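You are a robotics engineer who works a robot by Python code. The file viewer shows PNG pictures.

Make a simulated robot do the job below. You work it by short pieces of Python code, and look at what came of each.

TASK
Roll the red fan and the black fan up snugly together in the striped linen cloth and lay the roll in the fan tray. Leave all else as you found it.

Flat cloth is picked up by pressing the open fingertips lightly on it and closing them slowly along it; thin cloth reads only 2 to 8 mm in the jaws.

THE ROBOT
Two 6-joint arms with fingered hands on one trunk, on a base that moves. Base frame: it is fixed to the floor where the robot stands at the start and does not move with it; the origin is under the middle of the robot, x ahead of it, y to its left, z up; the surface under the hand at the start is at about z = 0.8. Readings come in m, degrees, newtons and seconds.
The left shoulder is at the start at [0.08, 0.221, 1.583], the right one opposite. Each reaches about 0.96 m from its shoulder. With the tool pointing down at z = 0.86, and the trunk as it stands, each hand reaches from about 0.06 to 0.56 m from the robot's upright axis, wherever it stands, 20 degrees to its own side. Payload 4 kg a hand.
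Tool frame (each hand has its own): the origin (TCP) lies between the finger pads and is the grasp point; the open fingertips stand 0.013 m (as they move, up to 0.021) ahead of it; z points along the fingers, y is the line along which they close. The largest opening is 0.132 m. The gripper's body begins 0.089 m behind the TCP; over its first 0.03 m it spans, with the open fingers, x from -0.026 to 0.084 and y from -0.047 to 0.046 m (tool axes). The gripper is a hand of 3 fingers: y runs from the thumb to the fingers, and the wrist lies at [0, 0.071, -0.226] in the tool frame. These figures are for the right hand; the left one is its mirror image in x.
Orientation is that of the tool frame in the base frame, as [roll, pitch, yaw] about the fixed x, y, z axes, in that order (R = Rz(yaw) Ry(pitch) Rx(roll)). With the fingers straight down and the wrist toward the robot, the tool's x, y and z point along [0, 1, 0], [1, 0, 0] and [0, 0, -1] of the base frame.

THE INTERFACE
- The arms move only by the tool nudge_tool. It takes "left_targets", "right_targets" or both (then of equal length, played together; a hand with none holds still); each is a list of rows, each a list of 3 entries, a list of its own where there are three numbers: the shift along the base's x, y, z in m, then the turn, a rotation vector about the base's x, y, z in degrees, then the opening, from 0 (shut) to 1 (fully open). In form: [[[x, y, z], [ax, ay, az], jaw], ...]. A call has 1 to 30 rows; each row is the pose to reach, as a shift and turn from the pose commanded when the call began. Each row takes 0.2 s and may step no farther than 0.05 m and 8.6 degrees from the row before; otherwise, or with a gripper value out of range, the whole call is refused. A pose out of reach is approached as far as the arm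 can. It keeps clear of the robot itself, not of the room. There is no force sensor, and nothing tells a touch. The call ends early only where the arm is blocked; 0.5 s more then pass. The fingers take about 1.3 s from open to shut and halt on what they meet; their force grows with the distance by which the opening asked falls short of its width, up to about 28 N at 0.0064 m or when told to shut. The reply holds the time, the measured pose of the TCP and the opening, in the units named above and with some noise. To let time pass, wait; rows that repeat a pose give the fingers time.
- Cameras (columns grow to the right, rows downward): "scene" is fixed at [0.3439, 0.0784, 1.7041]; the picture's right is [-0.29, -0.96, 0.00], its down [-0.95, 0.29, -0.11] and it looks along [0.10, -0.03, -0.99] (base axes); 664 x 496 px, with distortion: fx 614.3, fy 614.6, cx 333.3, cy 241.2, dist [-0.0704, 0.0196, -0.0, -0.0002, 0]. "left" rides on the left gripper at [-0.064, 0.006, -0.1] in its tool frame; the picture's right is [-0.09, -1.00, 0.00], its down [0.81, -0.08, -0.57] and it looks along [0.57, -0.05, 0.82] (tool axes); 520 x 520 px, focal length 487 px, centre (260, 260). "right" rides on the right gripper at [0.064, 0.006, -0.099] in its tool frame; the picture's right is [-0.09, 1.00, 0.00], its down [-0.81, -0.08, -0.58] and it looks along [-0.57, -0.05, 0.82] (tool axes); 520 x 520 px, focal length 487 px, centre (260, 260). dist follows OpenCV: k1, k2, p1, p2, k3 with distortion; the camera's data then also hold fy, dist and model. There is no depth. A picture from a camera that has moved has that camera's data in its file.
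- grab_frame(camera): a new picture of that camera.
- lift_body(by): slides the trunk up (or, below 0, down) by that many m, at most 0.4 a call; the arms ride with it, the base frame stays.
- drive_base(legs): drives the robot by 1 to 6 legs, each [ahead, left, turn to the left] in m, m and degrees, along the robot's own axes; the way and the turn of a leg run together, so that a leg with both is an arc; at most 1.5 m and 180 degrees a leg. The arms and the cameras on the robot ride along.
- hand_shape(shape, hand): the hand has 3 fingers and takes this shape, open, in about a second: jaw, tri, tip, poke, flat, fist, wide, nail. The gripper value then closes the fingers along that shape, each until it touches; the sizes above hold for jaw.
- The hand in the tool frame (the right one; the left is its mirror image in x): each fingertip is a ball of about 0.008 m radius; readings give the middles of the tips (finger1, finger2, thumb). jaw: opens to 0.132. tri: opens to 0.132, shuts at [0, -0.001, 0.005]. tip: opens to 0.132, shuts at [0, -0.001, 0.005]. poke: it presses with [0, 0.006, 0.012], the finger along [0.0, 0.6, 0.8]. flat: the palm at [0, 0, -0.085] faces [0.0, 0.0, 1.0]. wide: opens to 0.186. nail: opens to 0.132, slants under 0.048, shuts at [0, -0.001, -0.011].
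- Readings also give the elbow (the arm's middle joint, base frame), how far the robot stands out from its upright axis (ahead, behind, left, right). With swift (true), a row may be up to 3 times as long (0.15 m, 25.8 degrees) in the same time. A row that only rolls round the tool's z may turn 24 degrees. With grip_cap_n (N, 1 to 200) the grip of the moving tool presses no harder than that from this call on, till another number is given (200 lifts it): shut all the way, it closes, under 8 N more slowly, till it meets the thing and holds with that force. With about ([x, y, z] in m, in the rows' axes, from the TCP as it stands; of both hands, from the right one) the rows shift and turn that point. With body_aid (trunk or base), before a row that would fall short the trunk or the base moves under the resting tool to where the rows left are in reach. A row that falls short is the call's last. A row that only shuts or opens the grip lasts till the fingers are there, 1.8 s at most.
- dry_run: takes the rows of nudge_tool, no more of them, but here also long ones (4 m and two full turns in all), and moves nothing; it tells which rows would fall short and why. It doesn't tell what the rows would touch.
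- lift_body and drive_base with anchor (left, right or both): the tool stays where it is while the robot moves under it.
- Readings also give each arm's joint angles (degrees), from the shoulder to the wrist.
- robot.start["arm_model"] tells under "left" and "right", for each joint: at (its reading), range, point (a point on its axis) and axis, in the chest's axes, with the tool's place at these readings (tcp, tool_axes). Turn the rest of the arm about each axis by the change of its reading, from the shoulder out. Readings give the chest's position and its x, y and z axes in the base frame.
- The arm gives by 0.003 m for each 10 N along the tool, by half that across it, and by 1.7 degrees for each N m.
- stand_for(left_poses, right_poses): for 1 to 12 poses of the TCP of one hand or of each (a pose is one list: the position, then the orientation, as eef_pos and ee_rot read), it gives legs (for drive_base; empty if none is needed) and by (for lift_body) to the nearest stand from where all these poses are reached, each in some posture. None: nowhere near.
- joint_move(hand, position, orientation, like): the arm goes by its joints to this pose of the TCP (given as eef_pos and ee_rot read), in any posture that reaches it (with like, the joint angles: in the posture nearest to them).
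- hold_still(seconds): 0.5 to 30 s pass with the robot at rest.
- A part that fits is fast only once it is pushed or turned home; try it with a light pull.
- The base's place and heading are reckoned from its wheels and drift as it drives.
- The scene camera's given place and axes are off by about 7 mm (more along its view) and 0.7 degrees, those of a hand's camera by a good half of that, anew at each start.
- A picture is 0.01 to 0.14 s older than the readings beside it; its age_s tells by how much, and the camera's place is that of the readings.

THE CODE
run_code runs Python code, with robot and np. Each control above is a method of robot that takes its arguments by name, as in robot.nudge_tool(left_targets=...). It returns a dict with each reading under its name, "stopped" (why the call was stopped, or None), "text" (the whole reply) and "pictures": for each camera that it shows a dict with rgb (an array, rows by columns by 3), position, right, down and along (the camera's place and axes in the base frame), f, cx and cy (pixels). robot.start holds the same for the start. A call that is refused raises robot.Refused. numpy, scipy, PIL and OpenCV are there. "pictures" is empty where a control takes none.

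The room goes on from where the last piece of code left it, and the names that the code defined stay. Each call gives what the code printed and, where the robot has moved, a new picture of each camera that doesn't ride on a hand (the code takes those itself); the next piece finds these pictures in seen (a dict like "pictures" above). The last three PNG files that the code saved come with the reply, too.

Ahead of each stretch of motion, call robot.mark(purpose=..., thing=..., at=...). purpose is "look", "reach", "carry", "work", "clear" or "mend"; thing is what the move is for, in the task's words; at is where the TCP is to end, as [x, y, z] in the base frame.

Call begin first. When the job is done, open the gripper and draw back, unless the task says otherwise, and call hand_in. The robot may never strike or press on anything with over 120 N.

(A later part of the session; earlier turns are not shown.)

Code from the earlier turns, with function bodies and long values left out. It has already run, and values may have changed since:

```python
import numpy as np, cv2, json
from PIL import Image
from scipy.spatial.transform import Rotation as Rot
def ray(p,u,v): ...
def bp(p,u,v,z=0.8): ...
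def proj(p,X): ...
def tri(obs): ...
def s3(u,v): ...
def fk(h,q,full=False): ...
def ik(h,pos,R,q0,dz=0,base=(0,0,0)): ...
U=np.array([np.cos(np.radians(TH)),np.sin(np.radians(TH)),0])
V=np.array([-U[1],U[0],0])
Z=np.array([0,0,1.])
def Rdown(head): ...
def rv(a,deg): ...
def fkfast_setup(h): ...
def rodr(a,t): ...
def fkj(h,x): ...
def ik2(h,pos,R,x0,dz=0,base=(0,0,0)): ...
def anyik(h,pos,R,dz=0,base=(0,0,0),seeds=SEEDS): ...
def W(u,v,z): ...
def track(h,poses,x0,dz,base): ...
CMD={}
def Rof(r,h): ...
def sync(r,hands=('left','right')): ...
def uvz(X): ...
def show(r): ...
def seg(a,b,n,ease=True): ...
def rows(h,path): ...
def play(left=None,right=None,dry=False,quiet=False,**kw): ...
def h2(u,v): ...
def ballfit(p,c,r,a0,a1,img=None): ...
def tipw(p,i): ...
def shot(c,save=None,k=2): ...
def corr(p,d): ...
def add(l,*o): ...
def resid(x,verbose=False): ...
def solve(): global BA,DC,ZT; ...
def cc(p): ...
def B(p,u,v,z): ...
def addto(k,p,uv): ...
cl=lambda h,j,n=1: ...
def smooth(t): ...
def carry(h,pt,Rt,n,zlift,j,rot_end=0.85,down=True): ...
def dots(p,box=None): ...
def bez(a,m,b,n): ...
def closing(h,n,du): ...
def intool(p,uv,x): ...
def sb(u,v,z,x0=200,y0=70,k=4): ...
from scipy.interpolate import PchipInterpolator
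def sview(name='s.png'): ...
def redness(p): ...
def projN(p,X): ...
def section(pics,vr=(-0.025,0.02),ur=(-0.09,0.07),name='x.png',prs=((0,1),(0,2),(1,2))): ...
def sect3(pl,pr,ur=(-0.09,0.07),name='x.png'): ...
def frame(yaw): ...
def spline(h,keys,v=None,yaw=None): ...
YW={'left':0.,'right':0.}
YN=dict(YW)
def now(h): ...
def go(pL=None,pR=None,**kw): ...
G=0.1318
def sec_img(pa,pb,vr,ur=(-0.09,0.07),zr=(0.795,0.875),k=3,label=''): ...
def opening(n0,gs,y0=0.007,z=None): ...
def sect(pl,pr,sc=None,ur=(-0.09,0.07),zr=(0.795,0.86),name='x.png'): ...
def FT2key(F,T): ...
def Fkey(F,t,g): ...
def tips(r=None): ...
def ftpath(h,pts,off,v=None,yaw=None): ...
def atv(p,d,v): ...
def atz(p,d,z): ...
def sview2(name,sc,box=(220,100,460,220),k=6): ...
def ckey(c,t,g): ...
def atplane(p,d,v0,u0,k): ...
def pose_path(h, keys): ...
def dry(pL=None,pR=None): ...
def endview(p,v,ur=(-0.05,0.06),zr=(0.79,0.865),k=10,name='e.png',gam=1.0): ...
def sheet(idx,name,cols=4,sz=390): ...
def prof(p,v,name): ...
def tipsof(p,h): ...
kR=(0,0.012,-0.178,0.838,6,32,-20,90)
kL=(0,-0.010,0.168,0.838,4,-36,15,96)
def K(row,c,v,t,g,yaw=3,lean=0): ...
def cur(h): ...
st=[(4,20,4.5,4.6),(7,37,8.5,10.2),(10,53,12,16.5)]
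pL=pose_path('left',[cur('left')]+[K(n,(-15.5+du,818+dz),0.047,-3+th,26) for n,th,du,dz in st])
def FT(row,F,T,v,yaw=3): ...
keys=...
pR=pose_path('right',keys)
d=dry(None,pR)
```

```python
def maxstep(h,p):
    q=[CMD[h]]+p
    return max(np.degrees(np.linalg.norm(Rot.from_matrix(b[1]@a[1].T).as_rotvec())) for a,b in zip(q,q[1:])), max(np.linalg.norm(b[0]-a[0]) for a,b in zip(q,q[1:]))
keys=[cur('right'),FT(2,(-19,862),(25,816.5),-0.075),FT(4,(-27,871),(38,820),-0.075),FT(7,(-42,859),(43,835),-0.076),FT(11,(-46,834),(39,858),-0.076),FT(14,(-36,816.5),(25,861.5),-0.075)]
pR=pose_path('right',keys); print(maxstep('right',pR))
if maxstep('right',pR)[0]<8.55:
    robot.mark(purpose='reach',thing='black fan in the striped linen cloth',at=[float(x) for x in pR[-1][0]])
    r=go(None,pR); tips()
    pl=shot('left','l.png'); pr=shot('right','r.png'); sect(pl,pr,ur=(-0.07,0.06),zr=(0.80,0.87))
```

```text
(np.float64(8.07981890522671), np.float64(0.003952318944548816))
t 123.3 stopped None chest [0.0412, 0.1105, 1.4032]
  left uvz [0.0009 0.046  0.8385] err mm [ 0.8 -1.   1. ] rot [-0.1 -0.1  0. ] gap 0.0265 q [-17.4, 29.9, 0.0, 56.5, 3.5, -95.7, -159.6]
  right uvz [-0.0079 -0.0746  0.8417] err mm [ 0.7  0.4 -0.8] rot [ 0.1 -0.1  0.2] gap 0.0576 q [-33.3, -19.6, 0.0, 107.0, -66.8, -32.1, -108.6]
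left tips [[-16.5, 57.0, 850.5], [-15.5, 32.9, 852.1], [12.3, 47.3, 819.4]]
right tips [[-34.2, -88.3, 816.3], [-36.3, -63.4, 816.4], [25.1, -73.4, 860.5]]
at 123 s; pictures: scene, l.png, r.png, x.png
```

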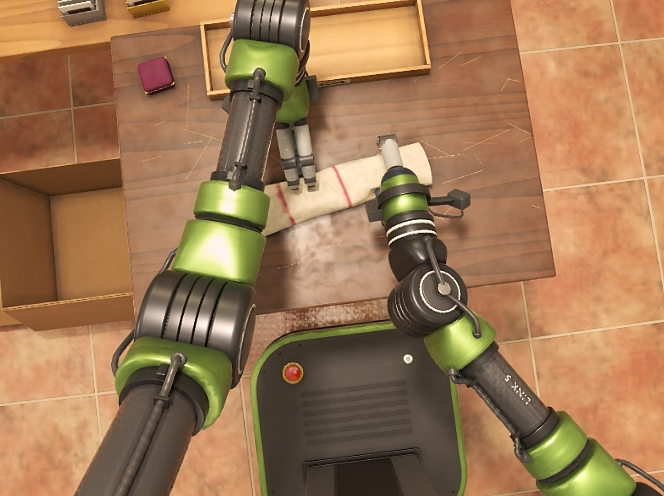

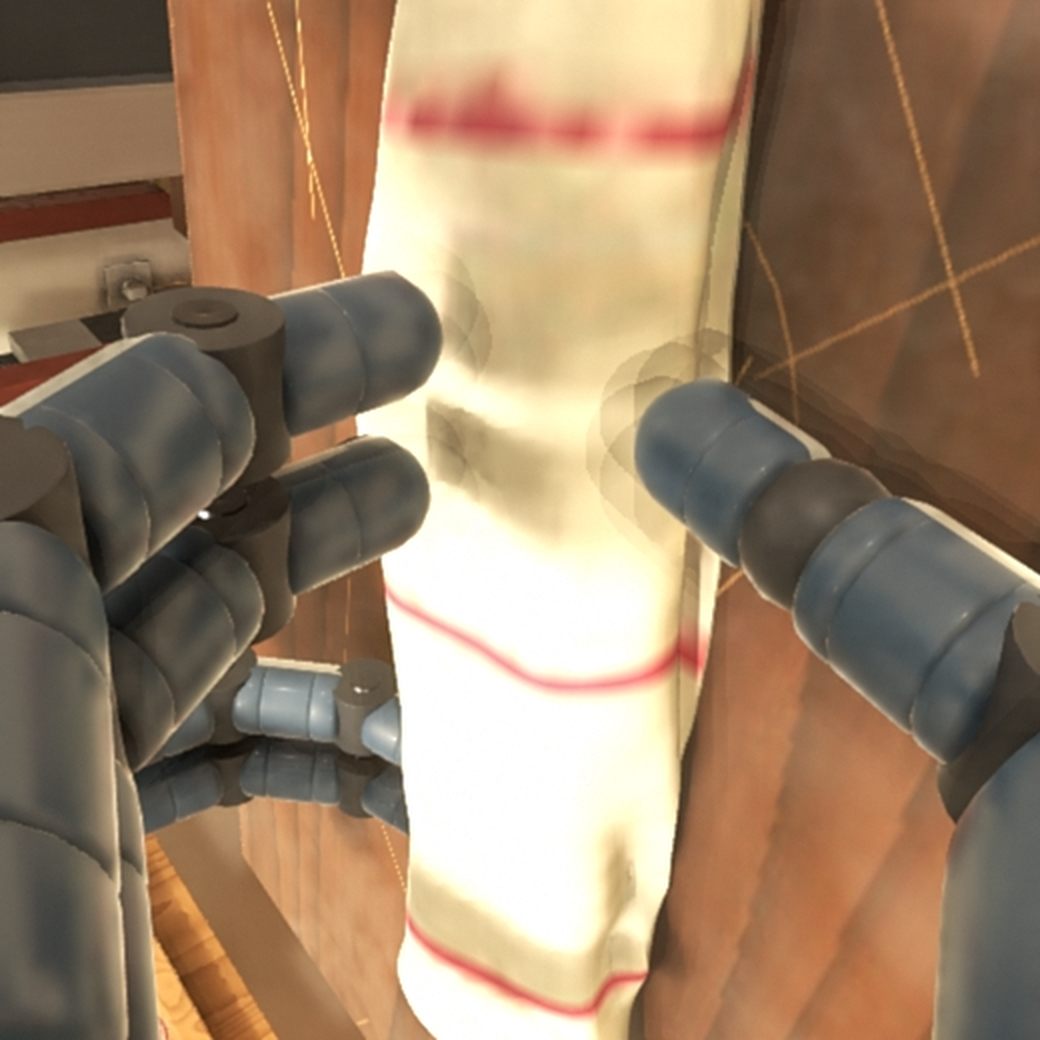

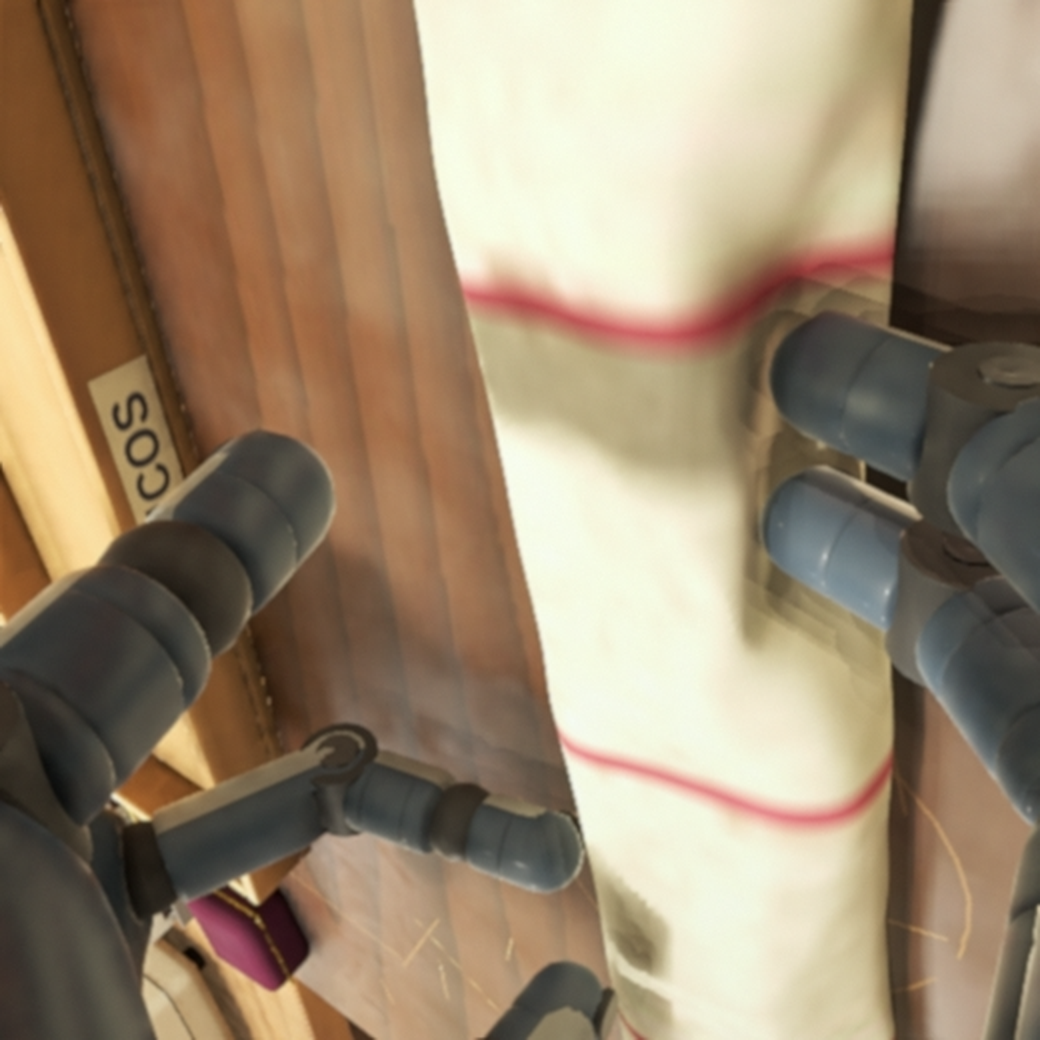

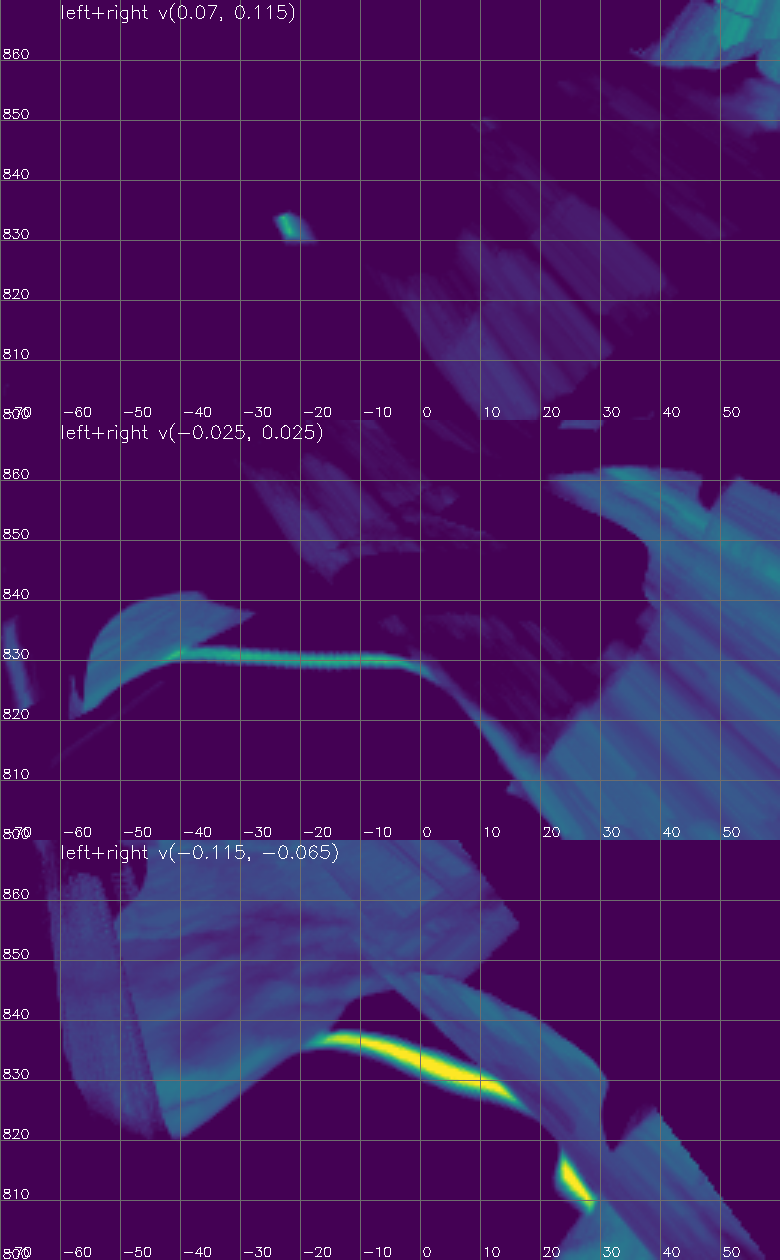

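```python
sc=sview()
Image.fromarray(pl['rgb']).resize((1040,1040),Image.LANCZOS).save('l.png')
```

```text
at 123 s; pictures: s.png, l.png
```

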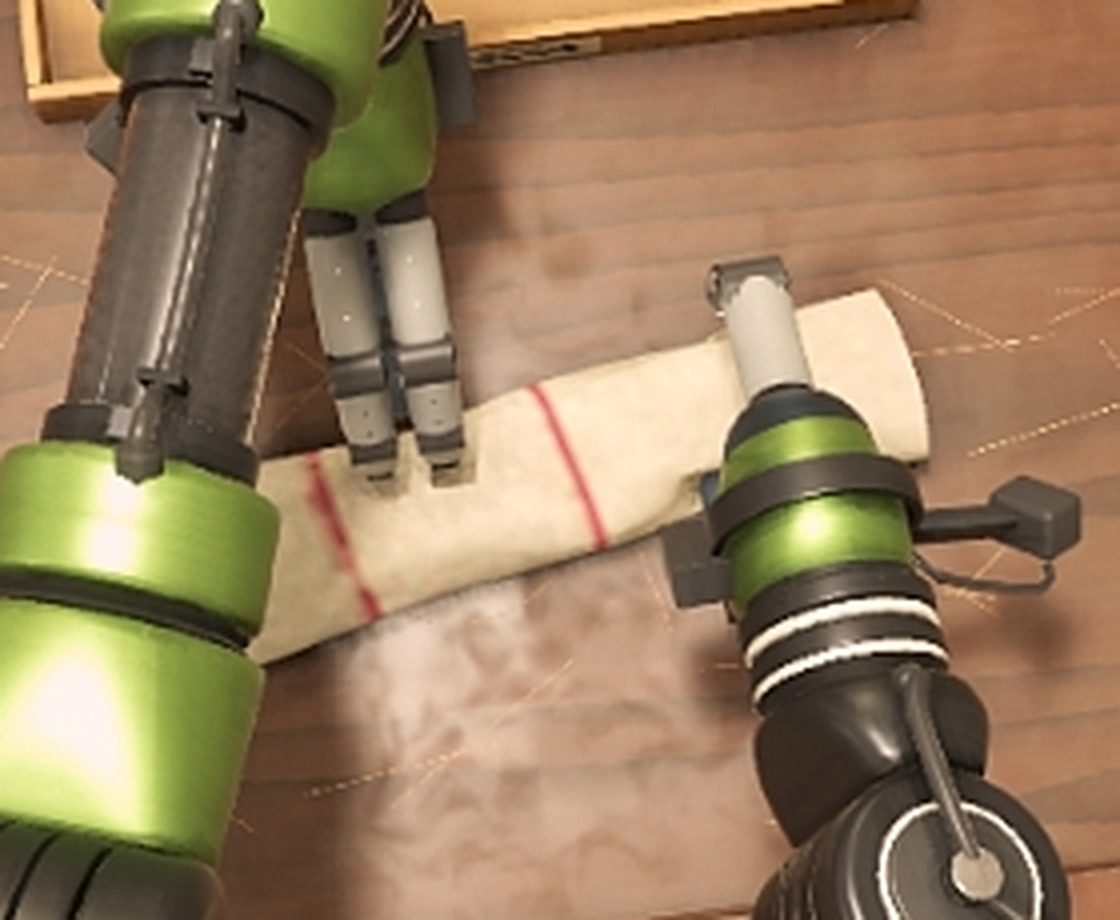

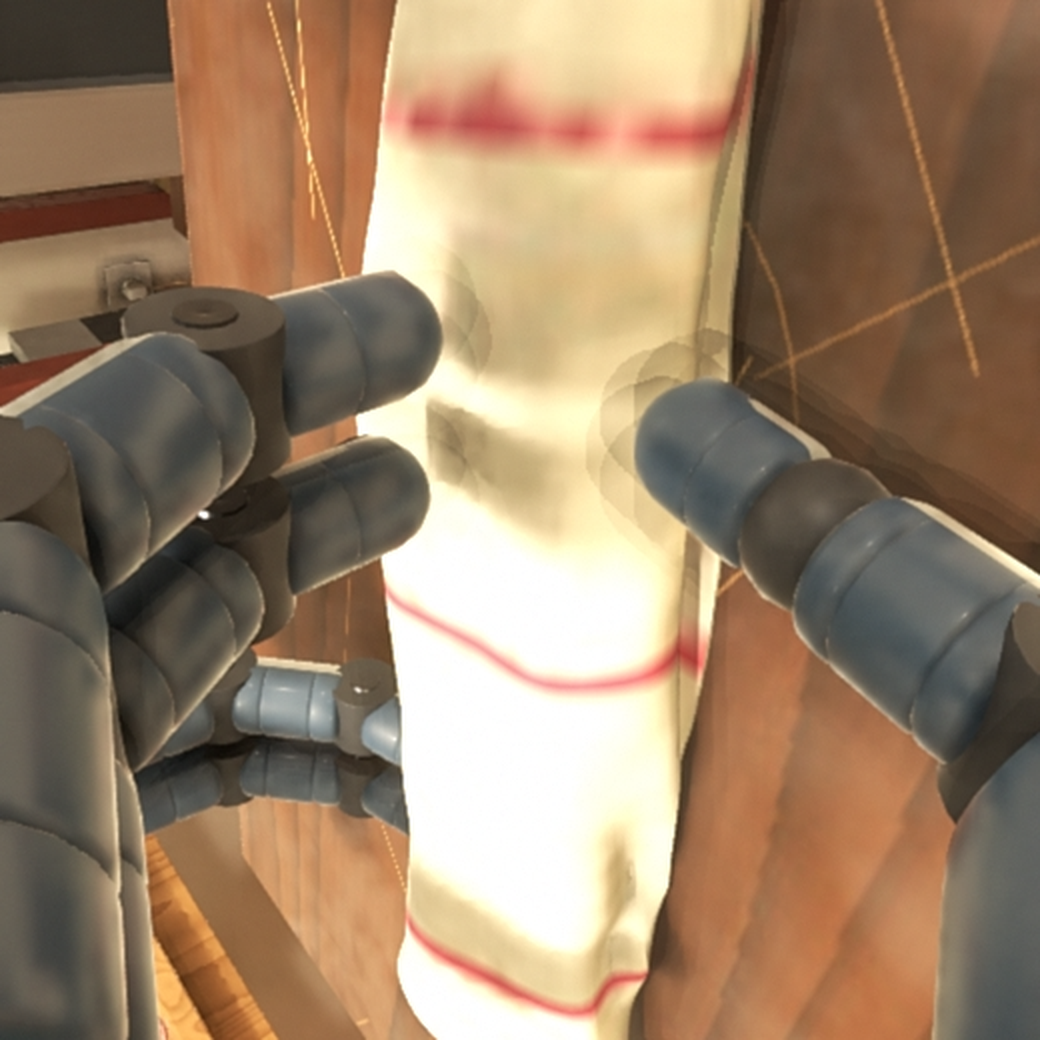

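```python
far=np.array([sb(*p,0.813) for p in [(262,463),(315,452),(470,408),(535,385),(640,355),(720,335),(878,290)]]); near=np.array([sb(*p,0.812) for p in [(262,665),(378,618),(480,582),(603,548),(660,530),(928,460)]])
print(np.round(far[:,:2]*1000,1).tolist()); print(np.round(near[:,:2]*1000,1).tolist())
print('stripes',[np.round(1000*sb(*p,0.83),1).tolist() for p in [(345,535),(570,465)]])
ims=[sec_img(pl,pr,vr,(-0.09,0.05),(0.795,0.85),k=3) for vr in ((0.06,0.09),(-0.025,0.005),(-0.105,-0.08))]
Image.fromarray(np.vstack(ims)).save('x.png')
# stripes traced in single pictures
print('R cam, right stripe',[atv(pr,d,-0.094).tolist() for d in [(465,293),(560,315),(660,335),(720,322),(790,270),(890,252)]])
print('R cam, mid stripe',[atv(pr,d,-0.012).tolist() for d in [(562,740),(620,765),(720,795),(800,820),(850,808),(890,765)]])
print('L cam, mid stripe',[atv(pl,d,-0.012).tolist() for d in [(388,590),(470,642),(540,683),(620,682),(680,655),(700,665)]])
print('L cam, left stripe',[atv(pl,d,0.074).tolist() for d in [(390,112),(500,118),(600,130),(720,130),(745,80)]])
```

```text
[[-7.0, 98.8], [-5.3, 79.3], [4.3, 21.8], [10.0, -2.5], [16.6, -41.7], [20.6, -71.4], [30.6, -130.7]]
[[-80.0, 106.4], [-68.0, 63.2], [-59.3, 25.3], [-52.1, -20.0], [-48.0, -41.2], [-33.7, -140.5]]
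stripes [[-39.8, 70.5, 830.0], [-24.2, -11.3, 830.0]]
R cam, right stripe [[6.3, -94.0, 837.1], [-7.9, -94.0, 836.5], [-20.9, -94.0, 835.1], [-25.3, -94.0, 828.5], [-26.3, -94.0, 810.1], [-35.3, -94.0, 798.1]]
R cam, mid stripe [[-5.0, -12.0, 834.3], [-16.3, -12.0, 833.4], [-33.1, -12.0, 829.7], [-45.8, -12.0, 827.1], [-51.5, -12.0, 820.6], [-54.0, -12.0, 808.6]]
L cam, mid stripe [[-38.2, -12.0, 831.5], [-19.0, -12.0, 826.6], [-4.4, -12.0, 822.2], [3.3, -12.0, 810.0], [4.7, -12.0, 795.7], [8.5, -12.0, 794.4]]
L cam, left stripe [[-42.2, 74.0, 832.8], [-35.6, 74.0, 818.8], [-26.9, 74.0, 807.5], [-21.1, 74.0, 788.0], [-40.2, 74.0, 759.2]]
at 123 s; pictures: x.png
```

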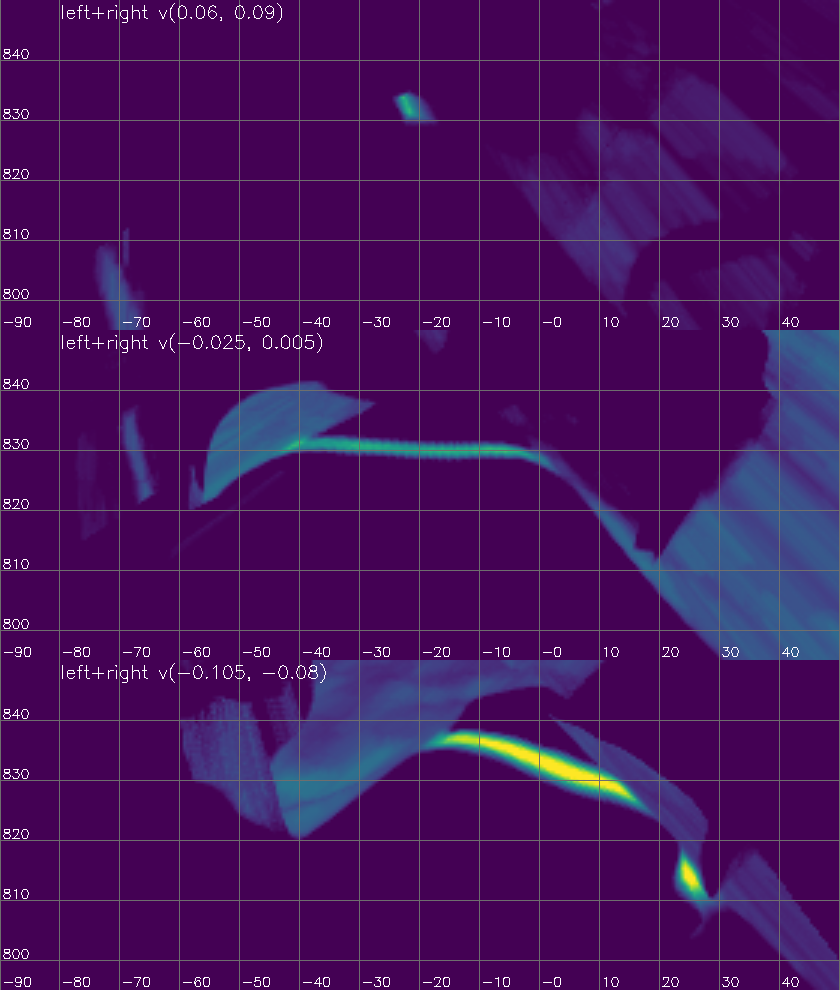

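```python
vL,vR=0.050,-0.074
kL=[cur('left'),FT(3,(-42,857),(17,820),vL,5),FT(7,(-74,835),(17,815),vL,9),FT(10,(-80,812),(14,813),vL,11),K(13,(-34,812.2),vL,-1.5,52,11),K(17,(-34,812.3),vL,-2.5,22,11),K(18,(-34,812.3),vL,-2.5,22,11)]
kR=[cur('right'),FT(3,(-37,816),(33,852),vR,5),FT(7,(-38,814),(38,826),vR,9),FT(10,(-39,813),(35,816),vR,11),K(13,(-6.5,814.5),vR,-3,46,11),K(17,(-9,815),vR,-4,22,11),K(18,(-9,815),vR,-4,22,11)]
pL=pose_path('left',kL); pR=pose_path('right',kR)
print(maxstep('left',pL),maxstep('right',pR)); print(dry(pL,pR))
tipsof(pL,'left'); print(); tipsof(pR,'right')
# the lift that follows
def lift_keys(u0,z0,t0,v,tt):
    return [K(0,(u0,z0),v,t0,22,11),K(4,(u0-12,z0+45),v,t0,22,8),K(10,(-165,912),v,t0+tt,22,1),K(12,(-168,908),v,t0+tt,22,0),K(20,(-78,822),v,t0,22,0),K(22,(-68,z0),v,t0,22,0)]
for tt in (0,10,20):
    a=pose_path('left',lift_keys(-34,812.3,-2.5,vL,tt)); b=pose_path('right',lift_keys(-9,815,-4,vR,tt))
    print(tt,dry([pL[-1]]+a,[pR[-1]]+b))
```

```text
(np.float64(5.866343383085219), np.float64(0.006309028249556745)) (np.float64(5.242428240440306), np.float64(0.003915843708237969))
every row is in reach
[[-24, 35, 855], [-26, 59, 855], [13, 49, 820]]
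[[-33, 36, 857], [-34, 60, 857], [15, 51, 820]]
[[-41, 35, 857], [-43, 59, 857], [16, 52, 821]]
[[-49, 34, 855], [-52, 58, 855], [17, 53, 820]]
[[-59, 33, 850], [-62, 57, 850], [17, 55, 818]]
[[-67, 32, 843], [-70, 56, 843], [16, 56, 816]]
[[-72, 31, 835], [-75, 55, 835], [15, 57, 815]]
[[-74, 30, 826], [-78, 54, 826], [14, 58, 814]]
[[-76, 30, 817], [-81, 53, 817], [13, 59, 813]]
[[-77, 29, 812], [-81, 53, 812], [12, 59, 813]]
[[-75, 30, 811], [-79, 53, 811], [10, 58, 813]]
[[-70, 31, 811], [-74, 54, 811], [4, 57, 814]]
[[-65, 32, 811], [-70, 55, 811], [-1, 57, 814]]
[[-61, 33, 811], [-65, 56, 811], [-5, 56, 814]]
[[-56, 34, 811], [-60, 57, 811], [-10, 55, 814]]
[[-52, 34, 811], [-56, 58, 811], [-14, 54, 814]]
[[-50, 35, 811], [-55, 58, 811], [-15, 54, 814]]
[[-50, 35, 811], [-55, 58, 811], [-15, 54, 814]]

[[-36, -88, 817], [-37, -64, 817], [27, -72, 859]]
[[-36, -88, 816], [-38, -64, 816], [30, -72, 856]]
[[-36, -89, 816], [-38, -65, 816], [32, -71, 852]]
[[-36, -89, 816], [-39, -66, 816], [34, -70, 846]]
[[-36, -90, 815], [-39, -66, 815], [35, -69, 839]]
[[-36, -91, 815], [-39, -67, 815], [36, -69, 831]]
[[-36, -92, 814], [-39, -68, 814], [37, -68, 826]]
[[-36, -92, 814], [-40, -69, 814], [36, -68, 821]]
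[[-36, -93, 813], [-40, -69, 813], [35, -67, 818]]
[[-36, -93, 813], [-41, -69, 813], [33, -67, 816]]
[[-36, -92, 813], [-41, -69, 813], [31, -67, 816]]
[[-36, -92, 813], [-40, -69, 813], [27, -68, 817]]
[[-35, -92, 812], [-39, -68, 812], [24, -68, 817]]
[[-32, -91, 813], [-37, -67, 813], [20, -69, 817]]
[[-29, -90, 813], [-34, -67, 813], [15, -69, 817]]
[[-26, -90, 813], [-31, -66, 813], [11, -70, 817]]
[[-25, -89, 813], [-30, -66, 813], [10, -70, 817]]
[[-25, -89, 813], [-30, -66, 813], [10, -70, 817]]
0 every row is in reach
10 every row is in reach
20 every row is in reach
at 123 s; pictures: scene
```

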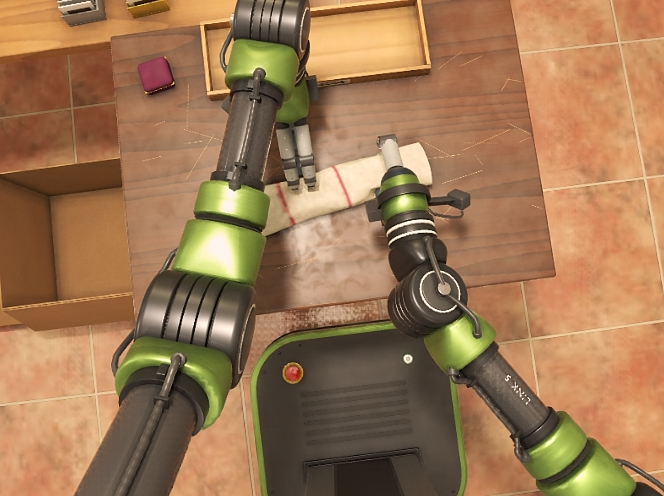

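```python
pL=pose_path('left',kL); pR=pose_path('right',kR)
robot.mark(purpose='mend',thing='fans in the striped linen cloth',at=[float(x) for x in pR[-1][0]])
r=go(pL,pR,grip_cap_n=8); tips()
pl=shot('left','l.png'); pr=shot('right','r.png'); sect(pl,pr,ur=(-0.08,0.05))
```

```text
t 127.4 stopped None chest [0.0407, 0.1109, 1.4032]
  left uvz [-0.034   0.0494  0.8169] err mm [ 0.2 -0.6  0. ] rot [-0.2 -0.1 -0.2] gap 0.0291 q [-32.5, -5.3, 0.0, 104.0, -30.0, -67.8, -133.0]
  right uvz [-0.0083 -0.073   0.818 ] err mm [ 1.   1.  -1.6] rot [-0.1  0.1  0.2] gap 0.0287 q [-22.9, -6.4, 0.0, 104.9, -10.1, -55.7, -165.8]
left tips [[-59.4, 56.4, 809.8], [-55.4, 32.0, 810.0], [-9.6, 53.3, 814.1]]
right tips [[-28.7, -89.1, 811.3], [-34.2, -66.3, 809.8], [14.3, -68.4, 815.8]]
at 128 s; pictures: scene, l.png, r.png, x.png
```

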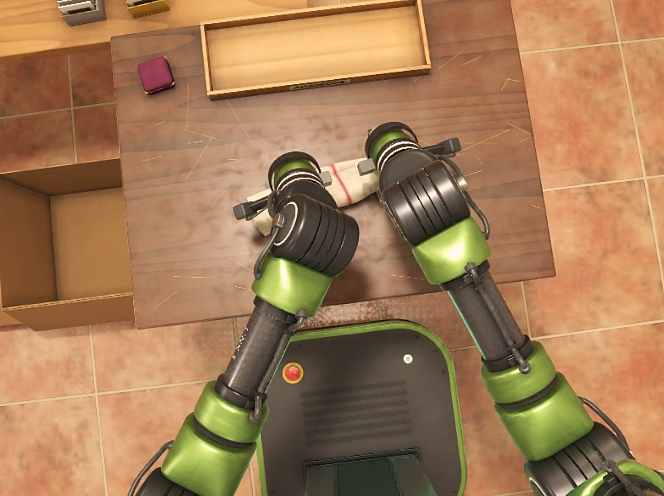

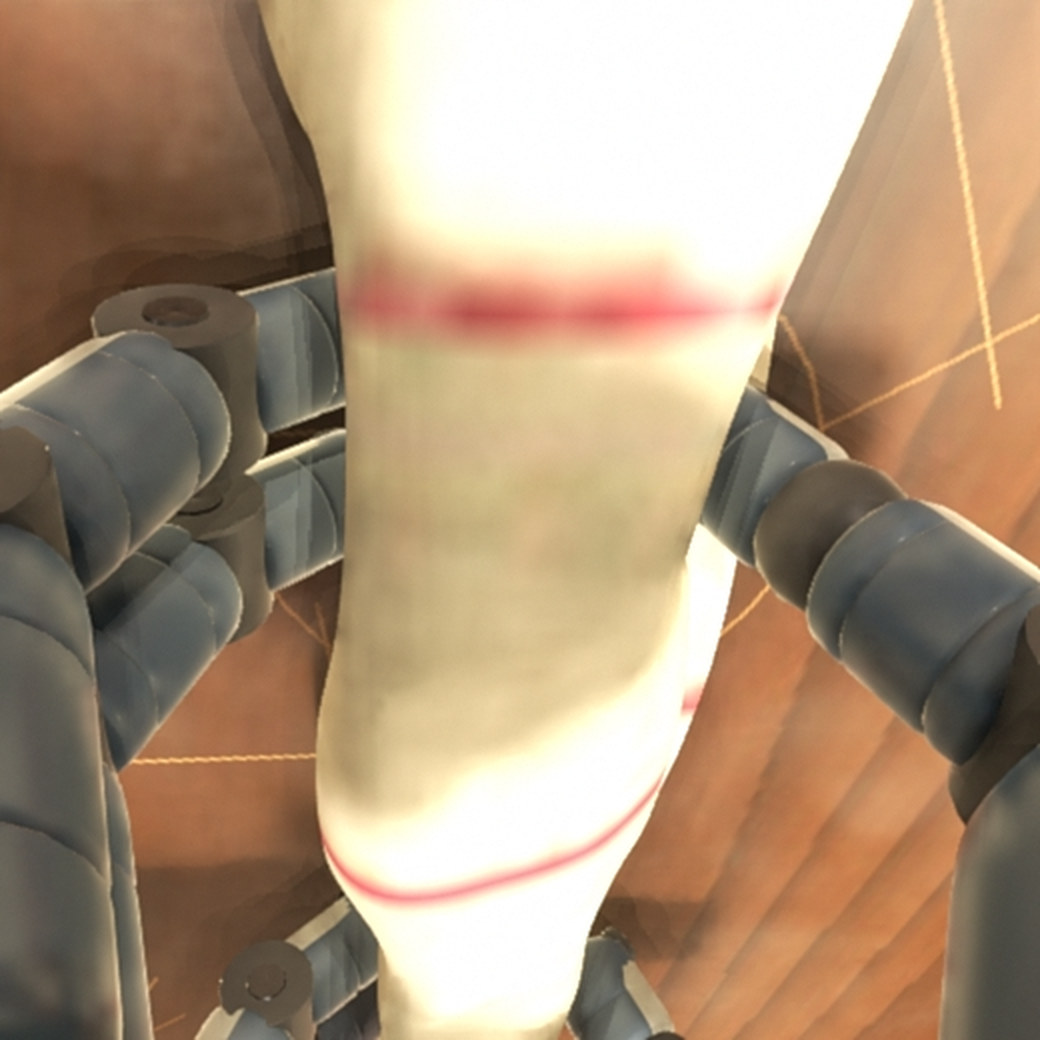

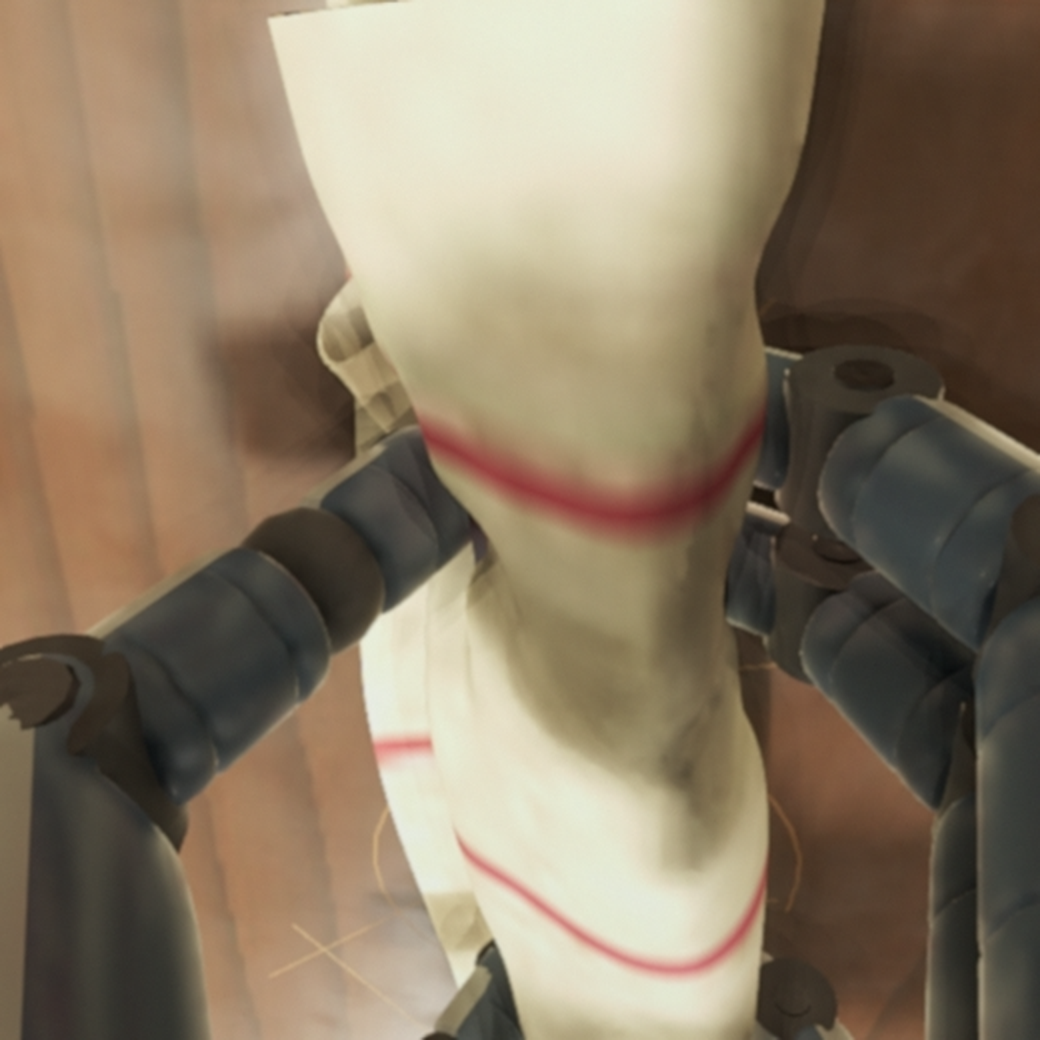

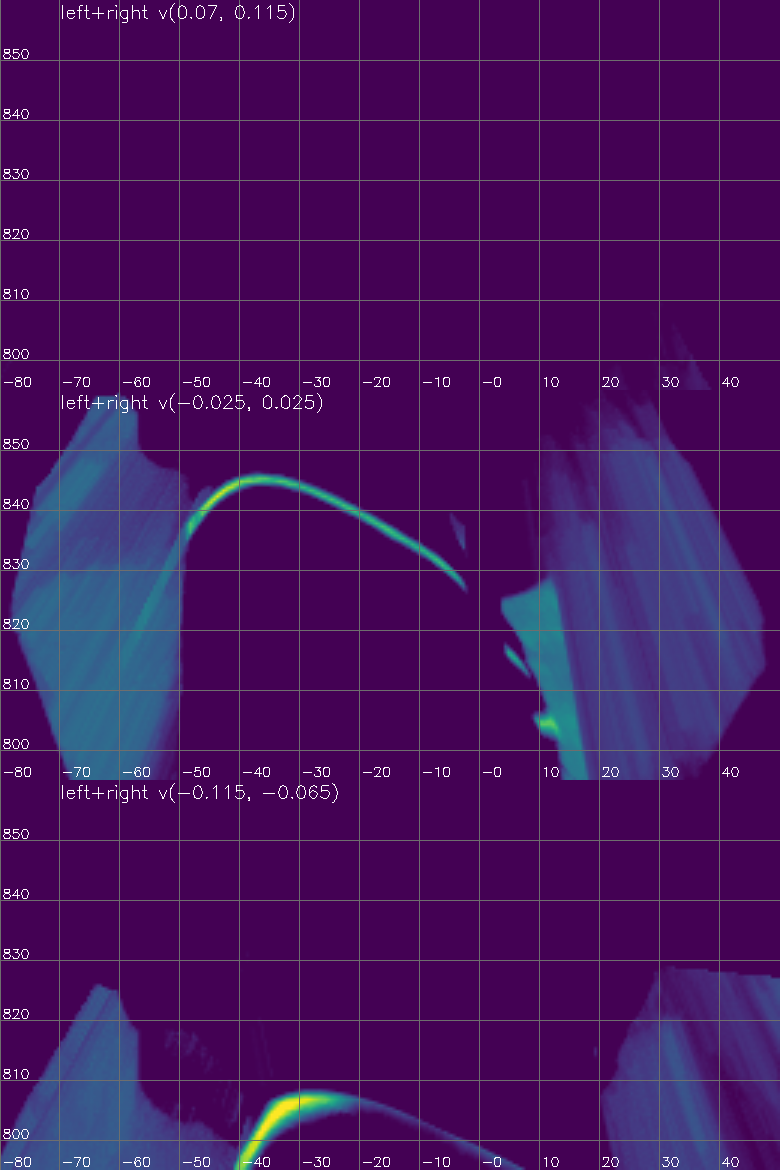

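```python
def rigid(keys):
    # keys: (row,du,dv,dz,dyaw,dtilt) of the midpoint between the hands, from the commanded poses
    Kk=np.array([(0,0,0,0,0,0)]+keys,float); f=PchipInterpolator(Kk[:,0],Kk[:,1:]); n=int(Kk[-1,0]); M=(CMD['left'][0]+CMD['right'][0])/2; out={'left':[],'right':[]}
    ax=CMD['left'][0]-CMD['right'][0]; ax[2]=0; ax/=np.linalg.norm(ax)
    for x in f(np.arange(1,n+1)):
        Rz=rv(Z,x[3])
        for h in out: out[h].append([M+x[0]*U+x[1]*V+x[2]*Z+Rz@(CMD[h][0]-M),Rz@rv(ax,x[4])@CMD[h][1],CMD[h][2]])
    for h in out: YN[h]=YW[h]+Kk[-1,4]
    return out['left'],out['right']
pL,pR=rigid([(2,-0.002,0,0.012,-1,0),(5,-0.018,0.004,0.042,-5,0)])
robot.mark(purpose='mend',thing='fans in the striped linen cloth',at=[float(x) for x in pR[-1][0]])
r=go(pL,pR); tips()
pl=shot('left','l.png'); pr=shot('right','r.png'); sview()
```

```text
t 129.8 stopped None chest [0.0424, 0.1124, 1.4036]
  left uvz [-0.0482  0.0544  0.8594] err mm [-1.4 -0.4  0.5] rot [-0.1  0.1  0.3] gap 0.0169 q [-32.1, -7.5, 0.0, 113.0, -26.1, -71.7, -141.0]
  right uvz [-0.0327 -0.0699  0.8604] err mm [ 0.   0.9 -1.2] rot [-0.1 -0.   0.1] gap 0.0188 q [-26.4, -8.6, 0.0, 114.0, -15.7, -64.2, -158.1]
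left tips [[-67.4, 64.4, 853.8], [-63.7, 41.2, 854.6], [-30.9, 56.8, 855.0]]
right tips [[-48.7, -84.1, 854.6], [-51.7, -59.5, 854.3], [-15.4, -67.9, 857.3]]
at 130 s; pictures: scene, l.png, r.png, s.png
```

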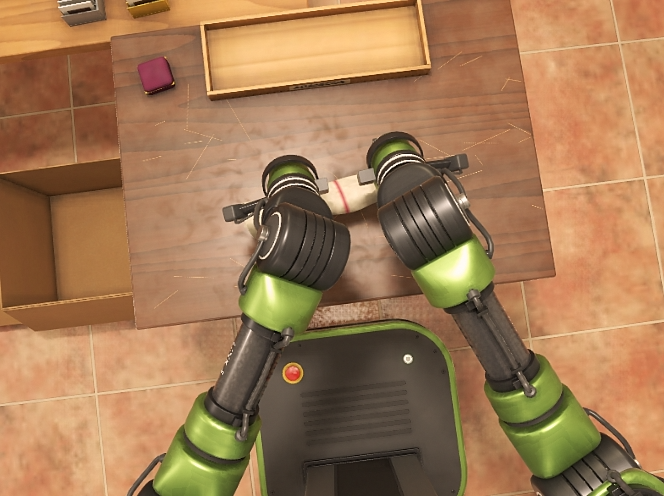

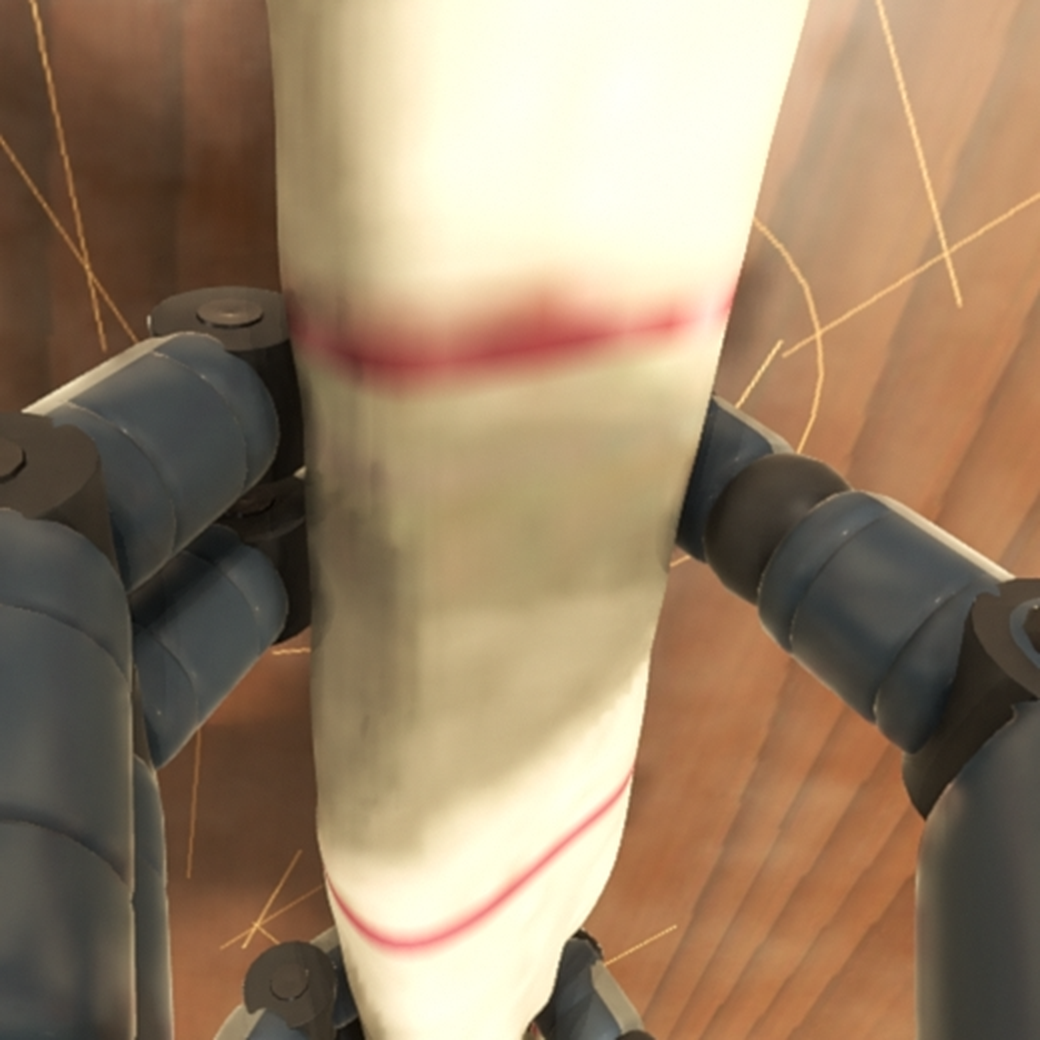

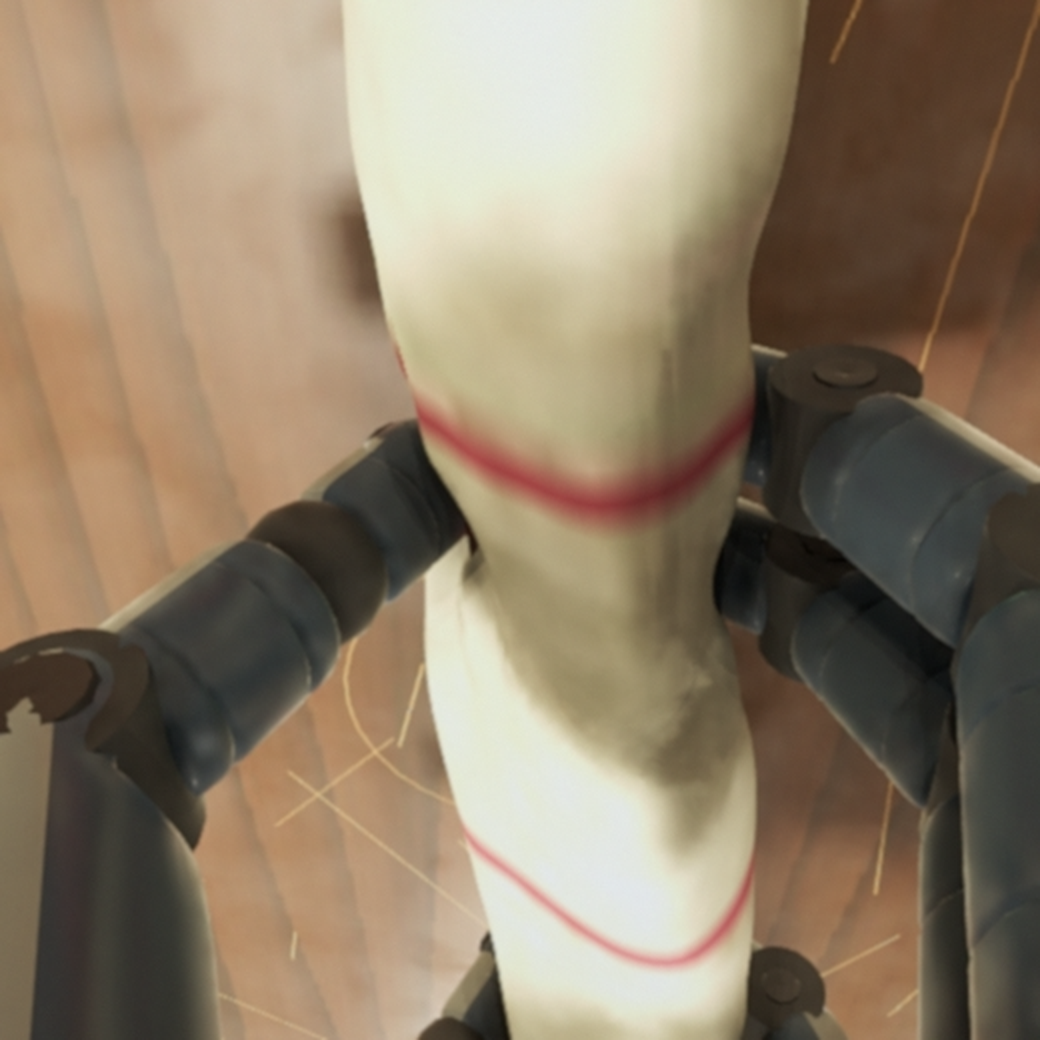

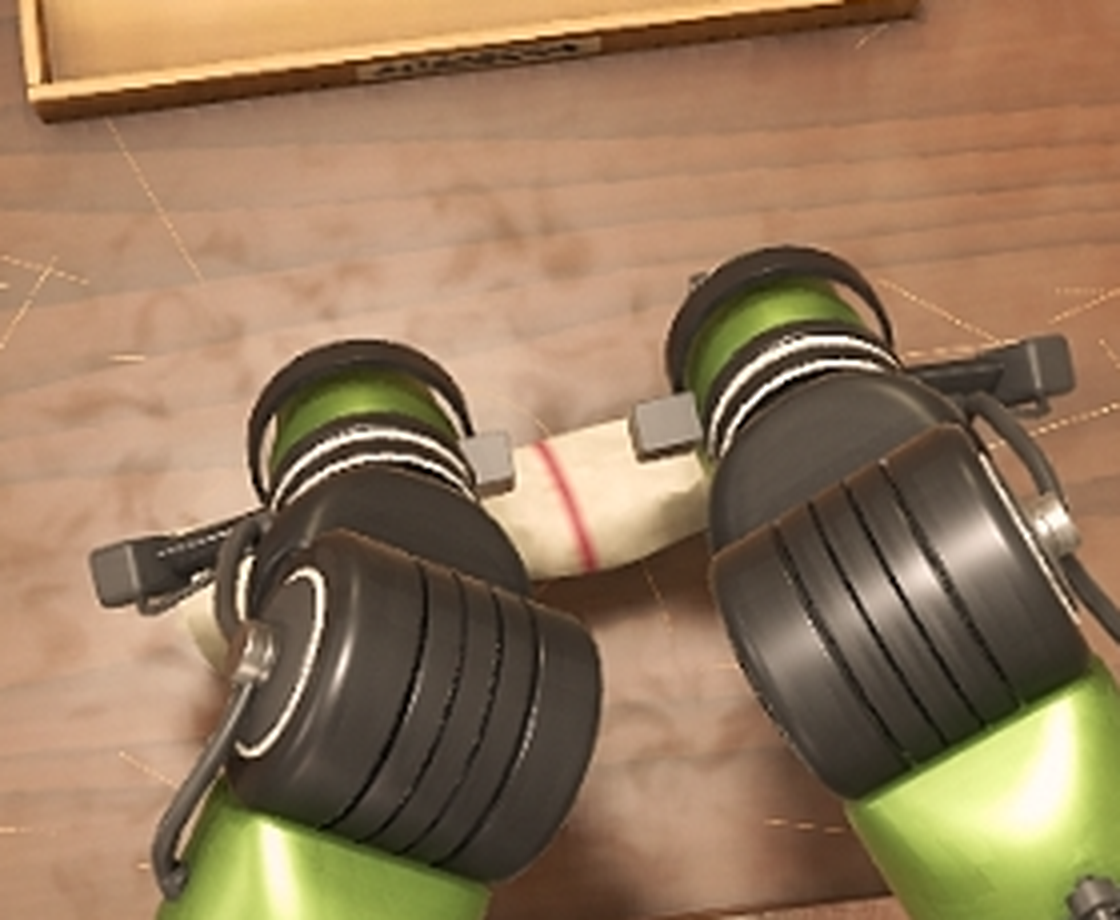

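```python
M=uvz((CMD['left'][0]+CMD['right'][0])/2); print(M,YW)
for h in ('left','right'): CMD[h][2]=12e-3/G
pL,pR=rigid([(4,-0.055,0.005,0.04,-3,0),(9,-0.125,0.011,0.062,-6.0,0)])
d=dry(pL,pR); print(d)
if d.startswith('every'):
    robot.mark(purpose='mend',thing='fans in the striped linen cloth',at=[float(x) for x in pR[-1][0]])
    r=go(pL,pR); tips()
    pl=shot('left','l.png'); pr=shot('right','r.png')
```

```text
[-0.0398 -0.008   0.8602] {'left': np.float64(6.0), 'right': np.float64(6.0)}
every row is in reach
t 132.7 stopped None chest [0.0398, 0.112, 1.4027]
  left uvz [-0.1643  0.0652  0.9225] err mm [ 0.8 -1.   1.6] rot [-0.1  0.1  0.3] gap 0.0088 q [-43.8, -21.8, 0.0, 135.7, -28.2, -81.4, -140.1]
  right uvz [-0.1646 -0.0591  0.9237] err mm [-0.3  1.1  0.1] rot [ 0.  -0.1  0.3] gap 0.0101 q [-46.2, -21.7, 0.0, 135.3, -30.5, -81.0, -138.1]
left tips [[-177.2, 76.4, 917.3], [-176.6, 52.7, 916.2], [-152.1, 65.9, 920.6]]
right tips [[-177.6, -71.5, 917.6], [-177.4, -47.3, 918.1], [-152.3, -58.4, 921.2]]
at 133 s; pictures: scene, l.png, r.png
```

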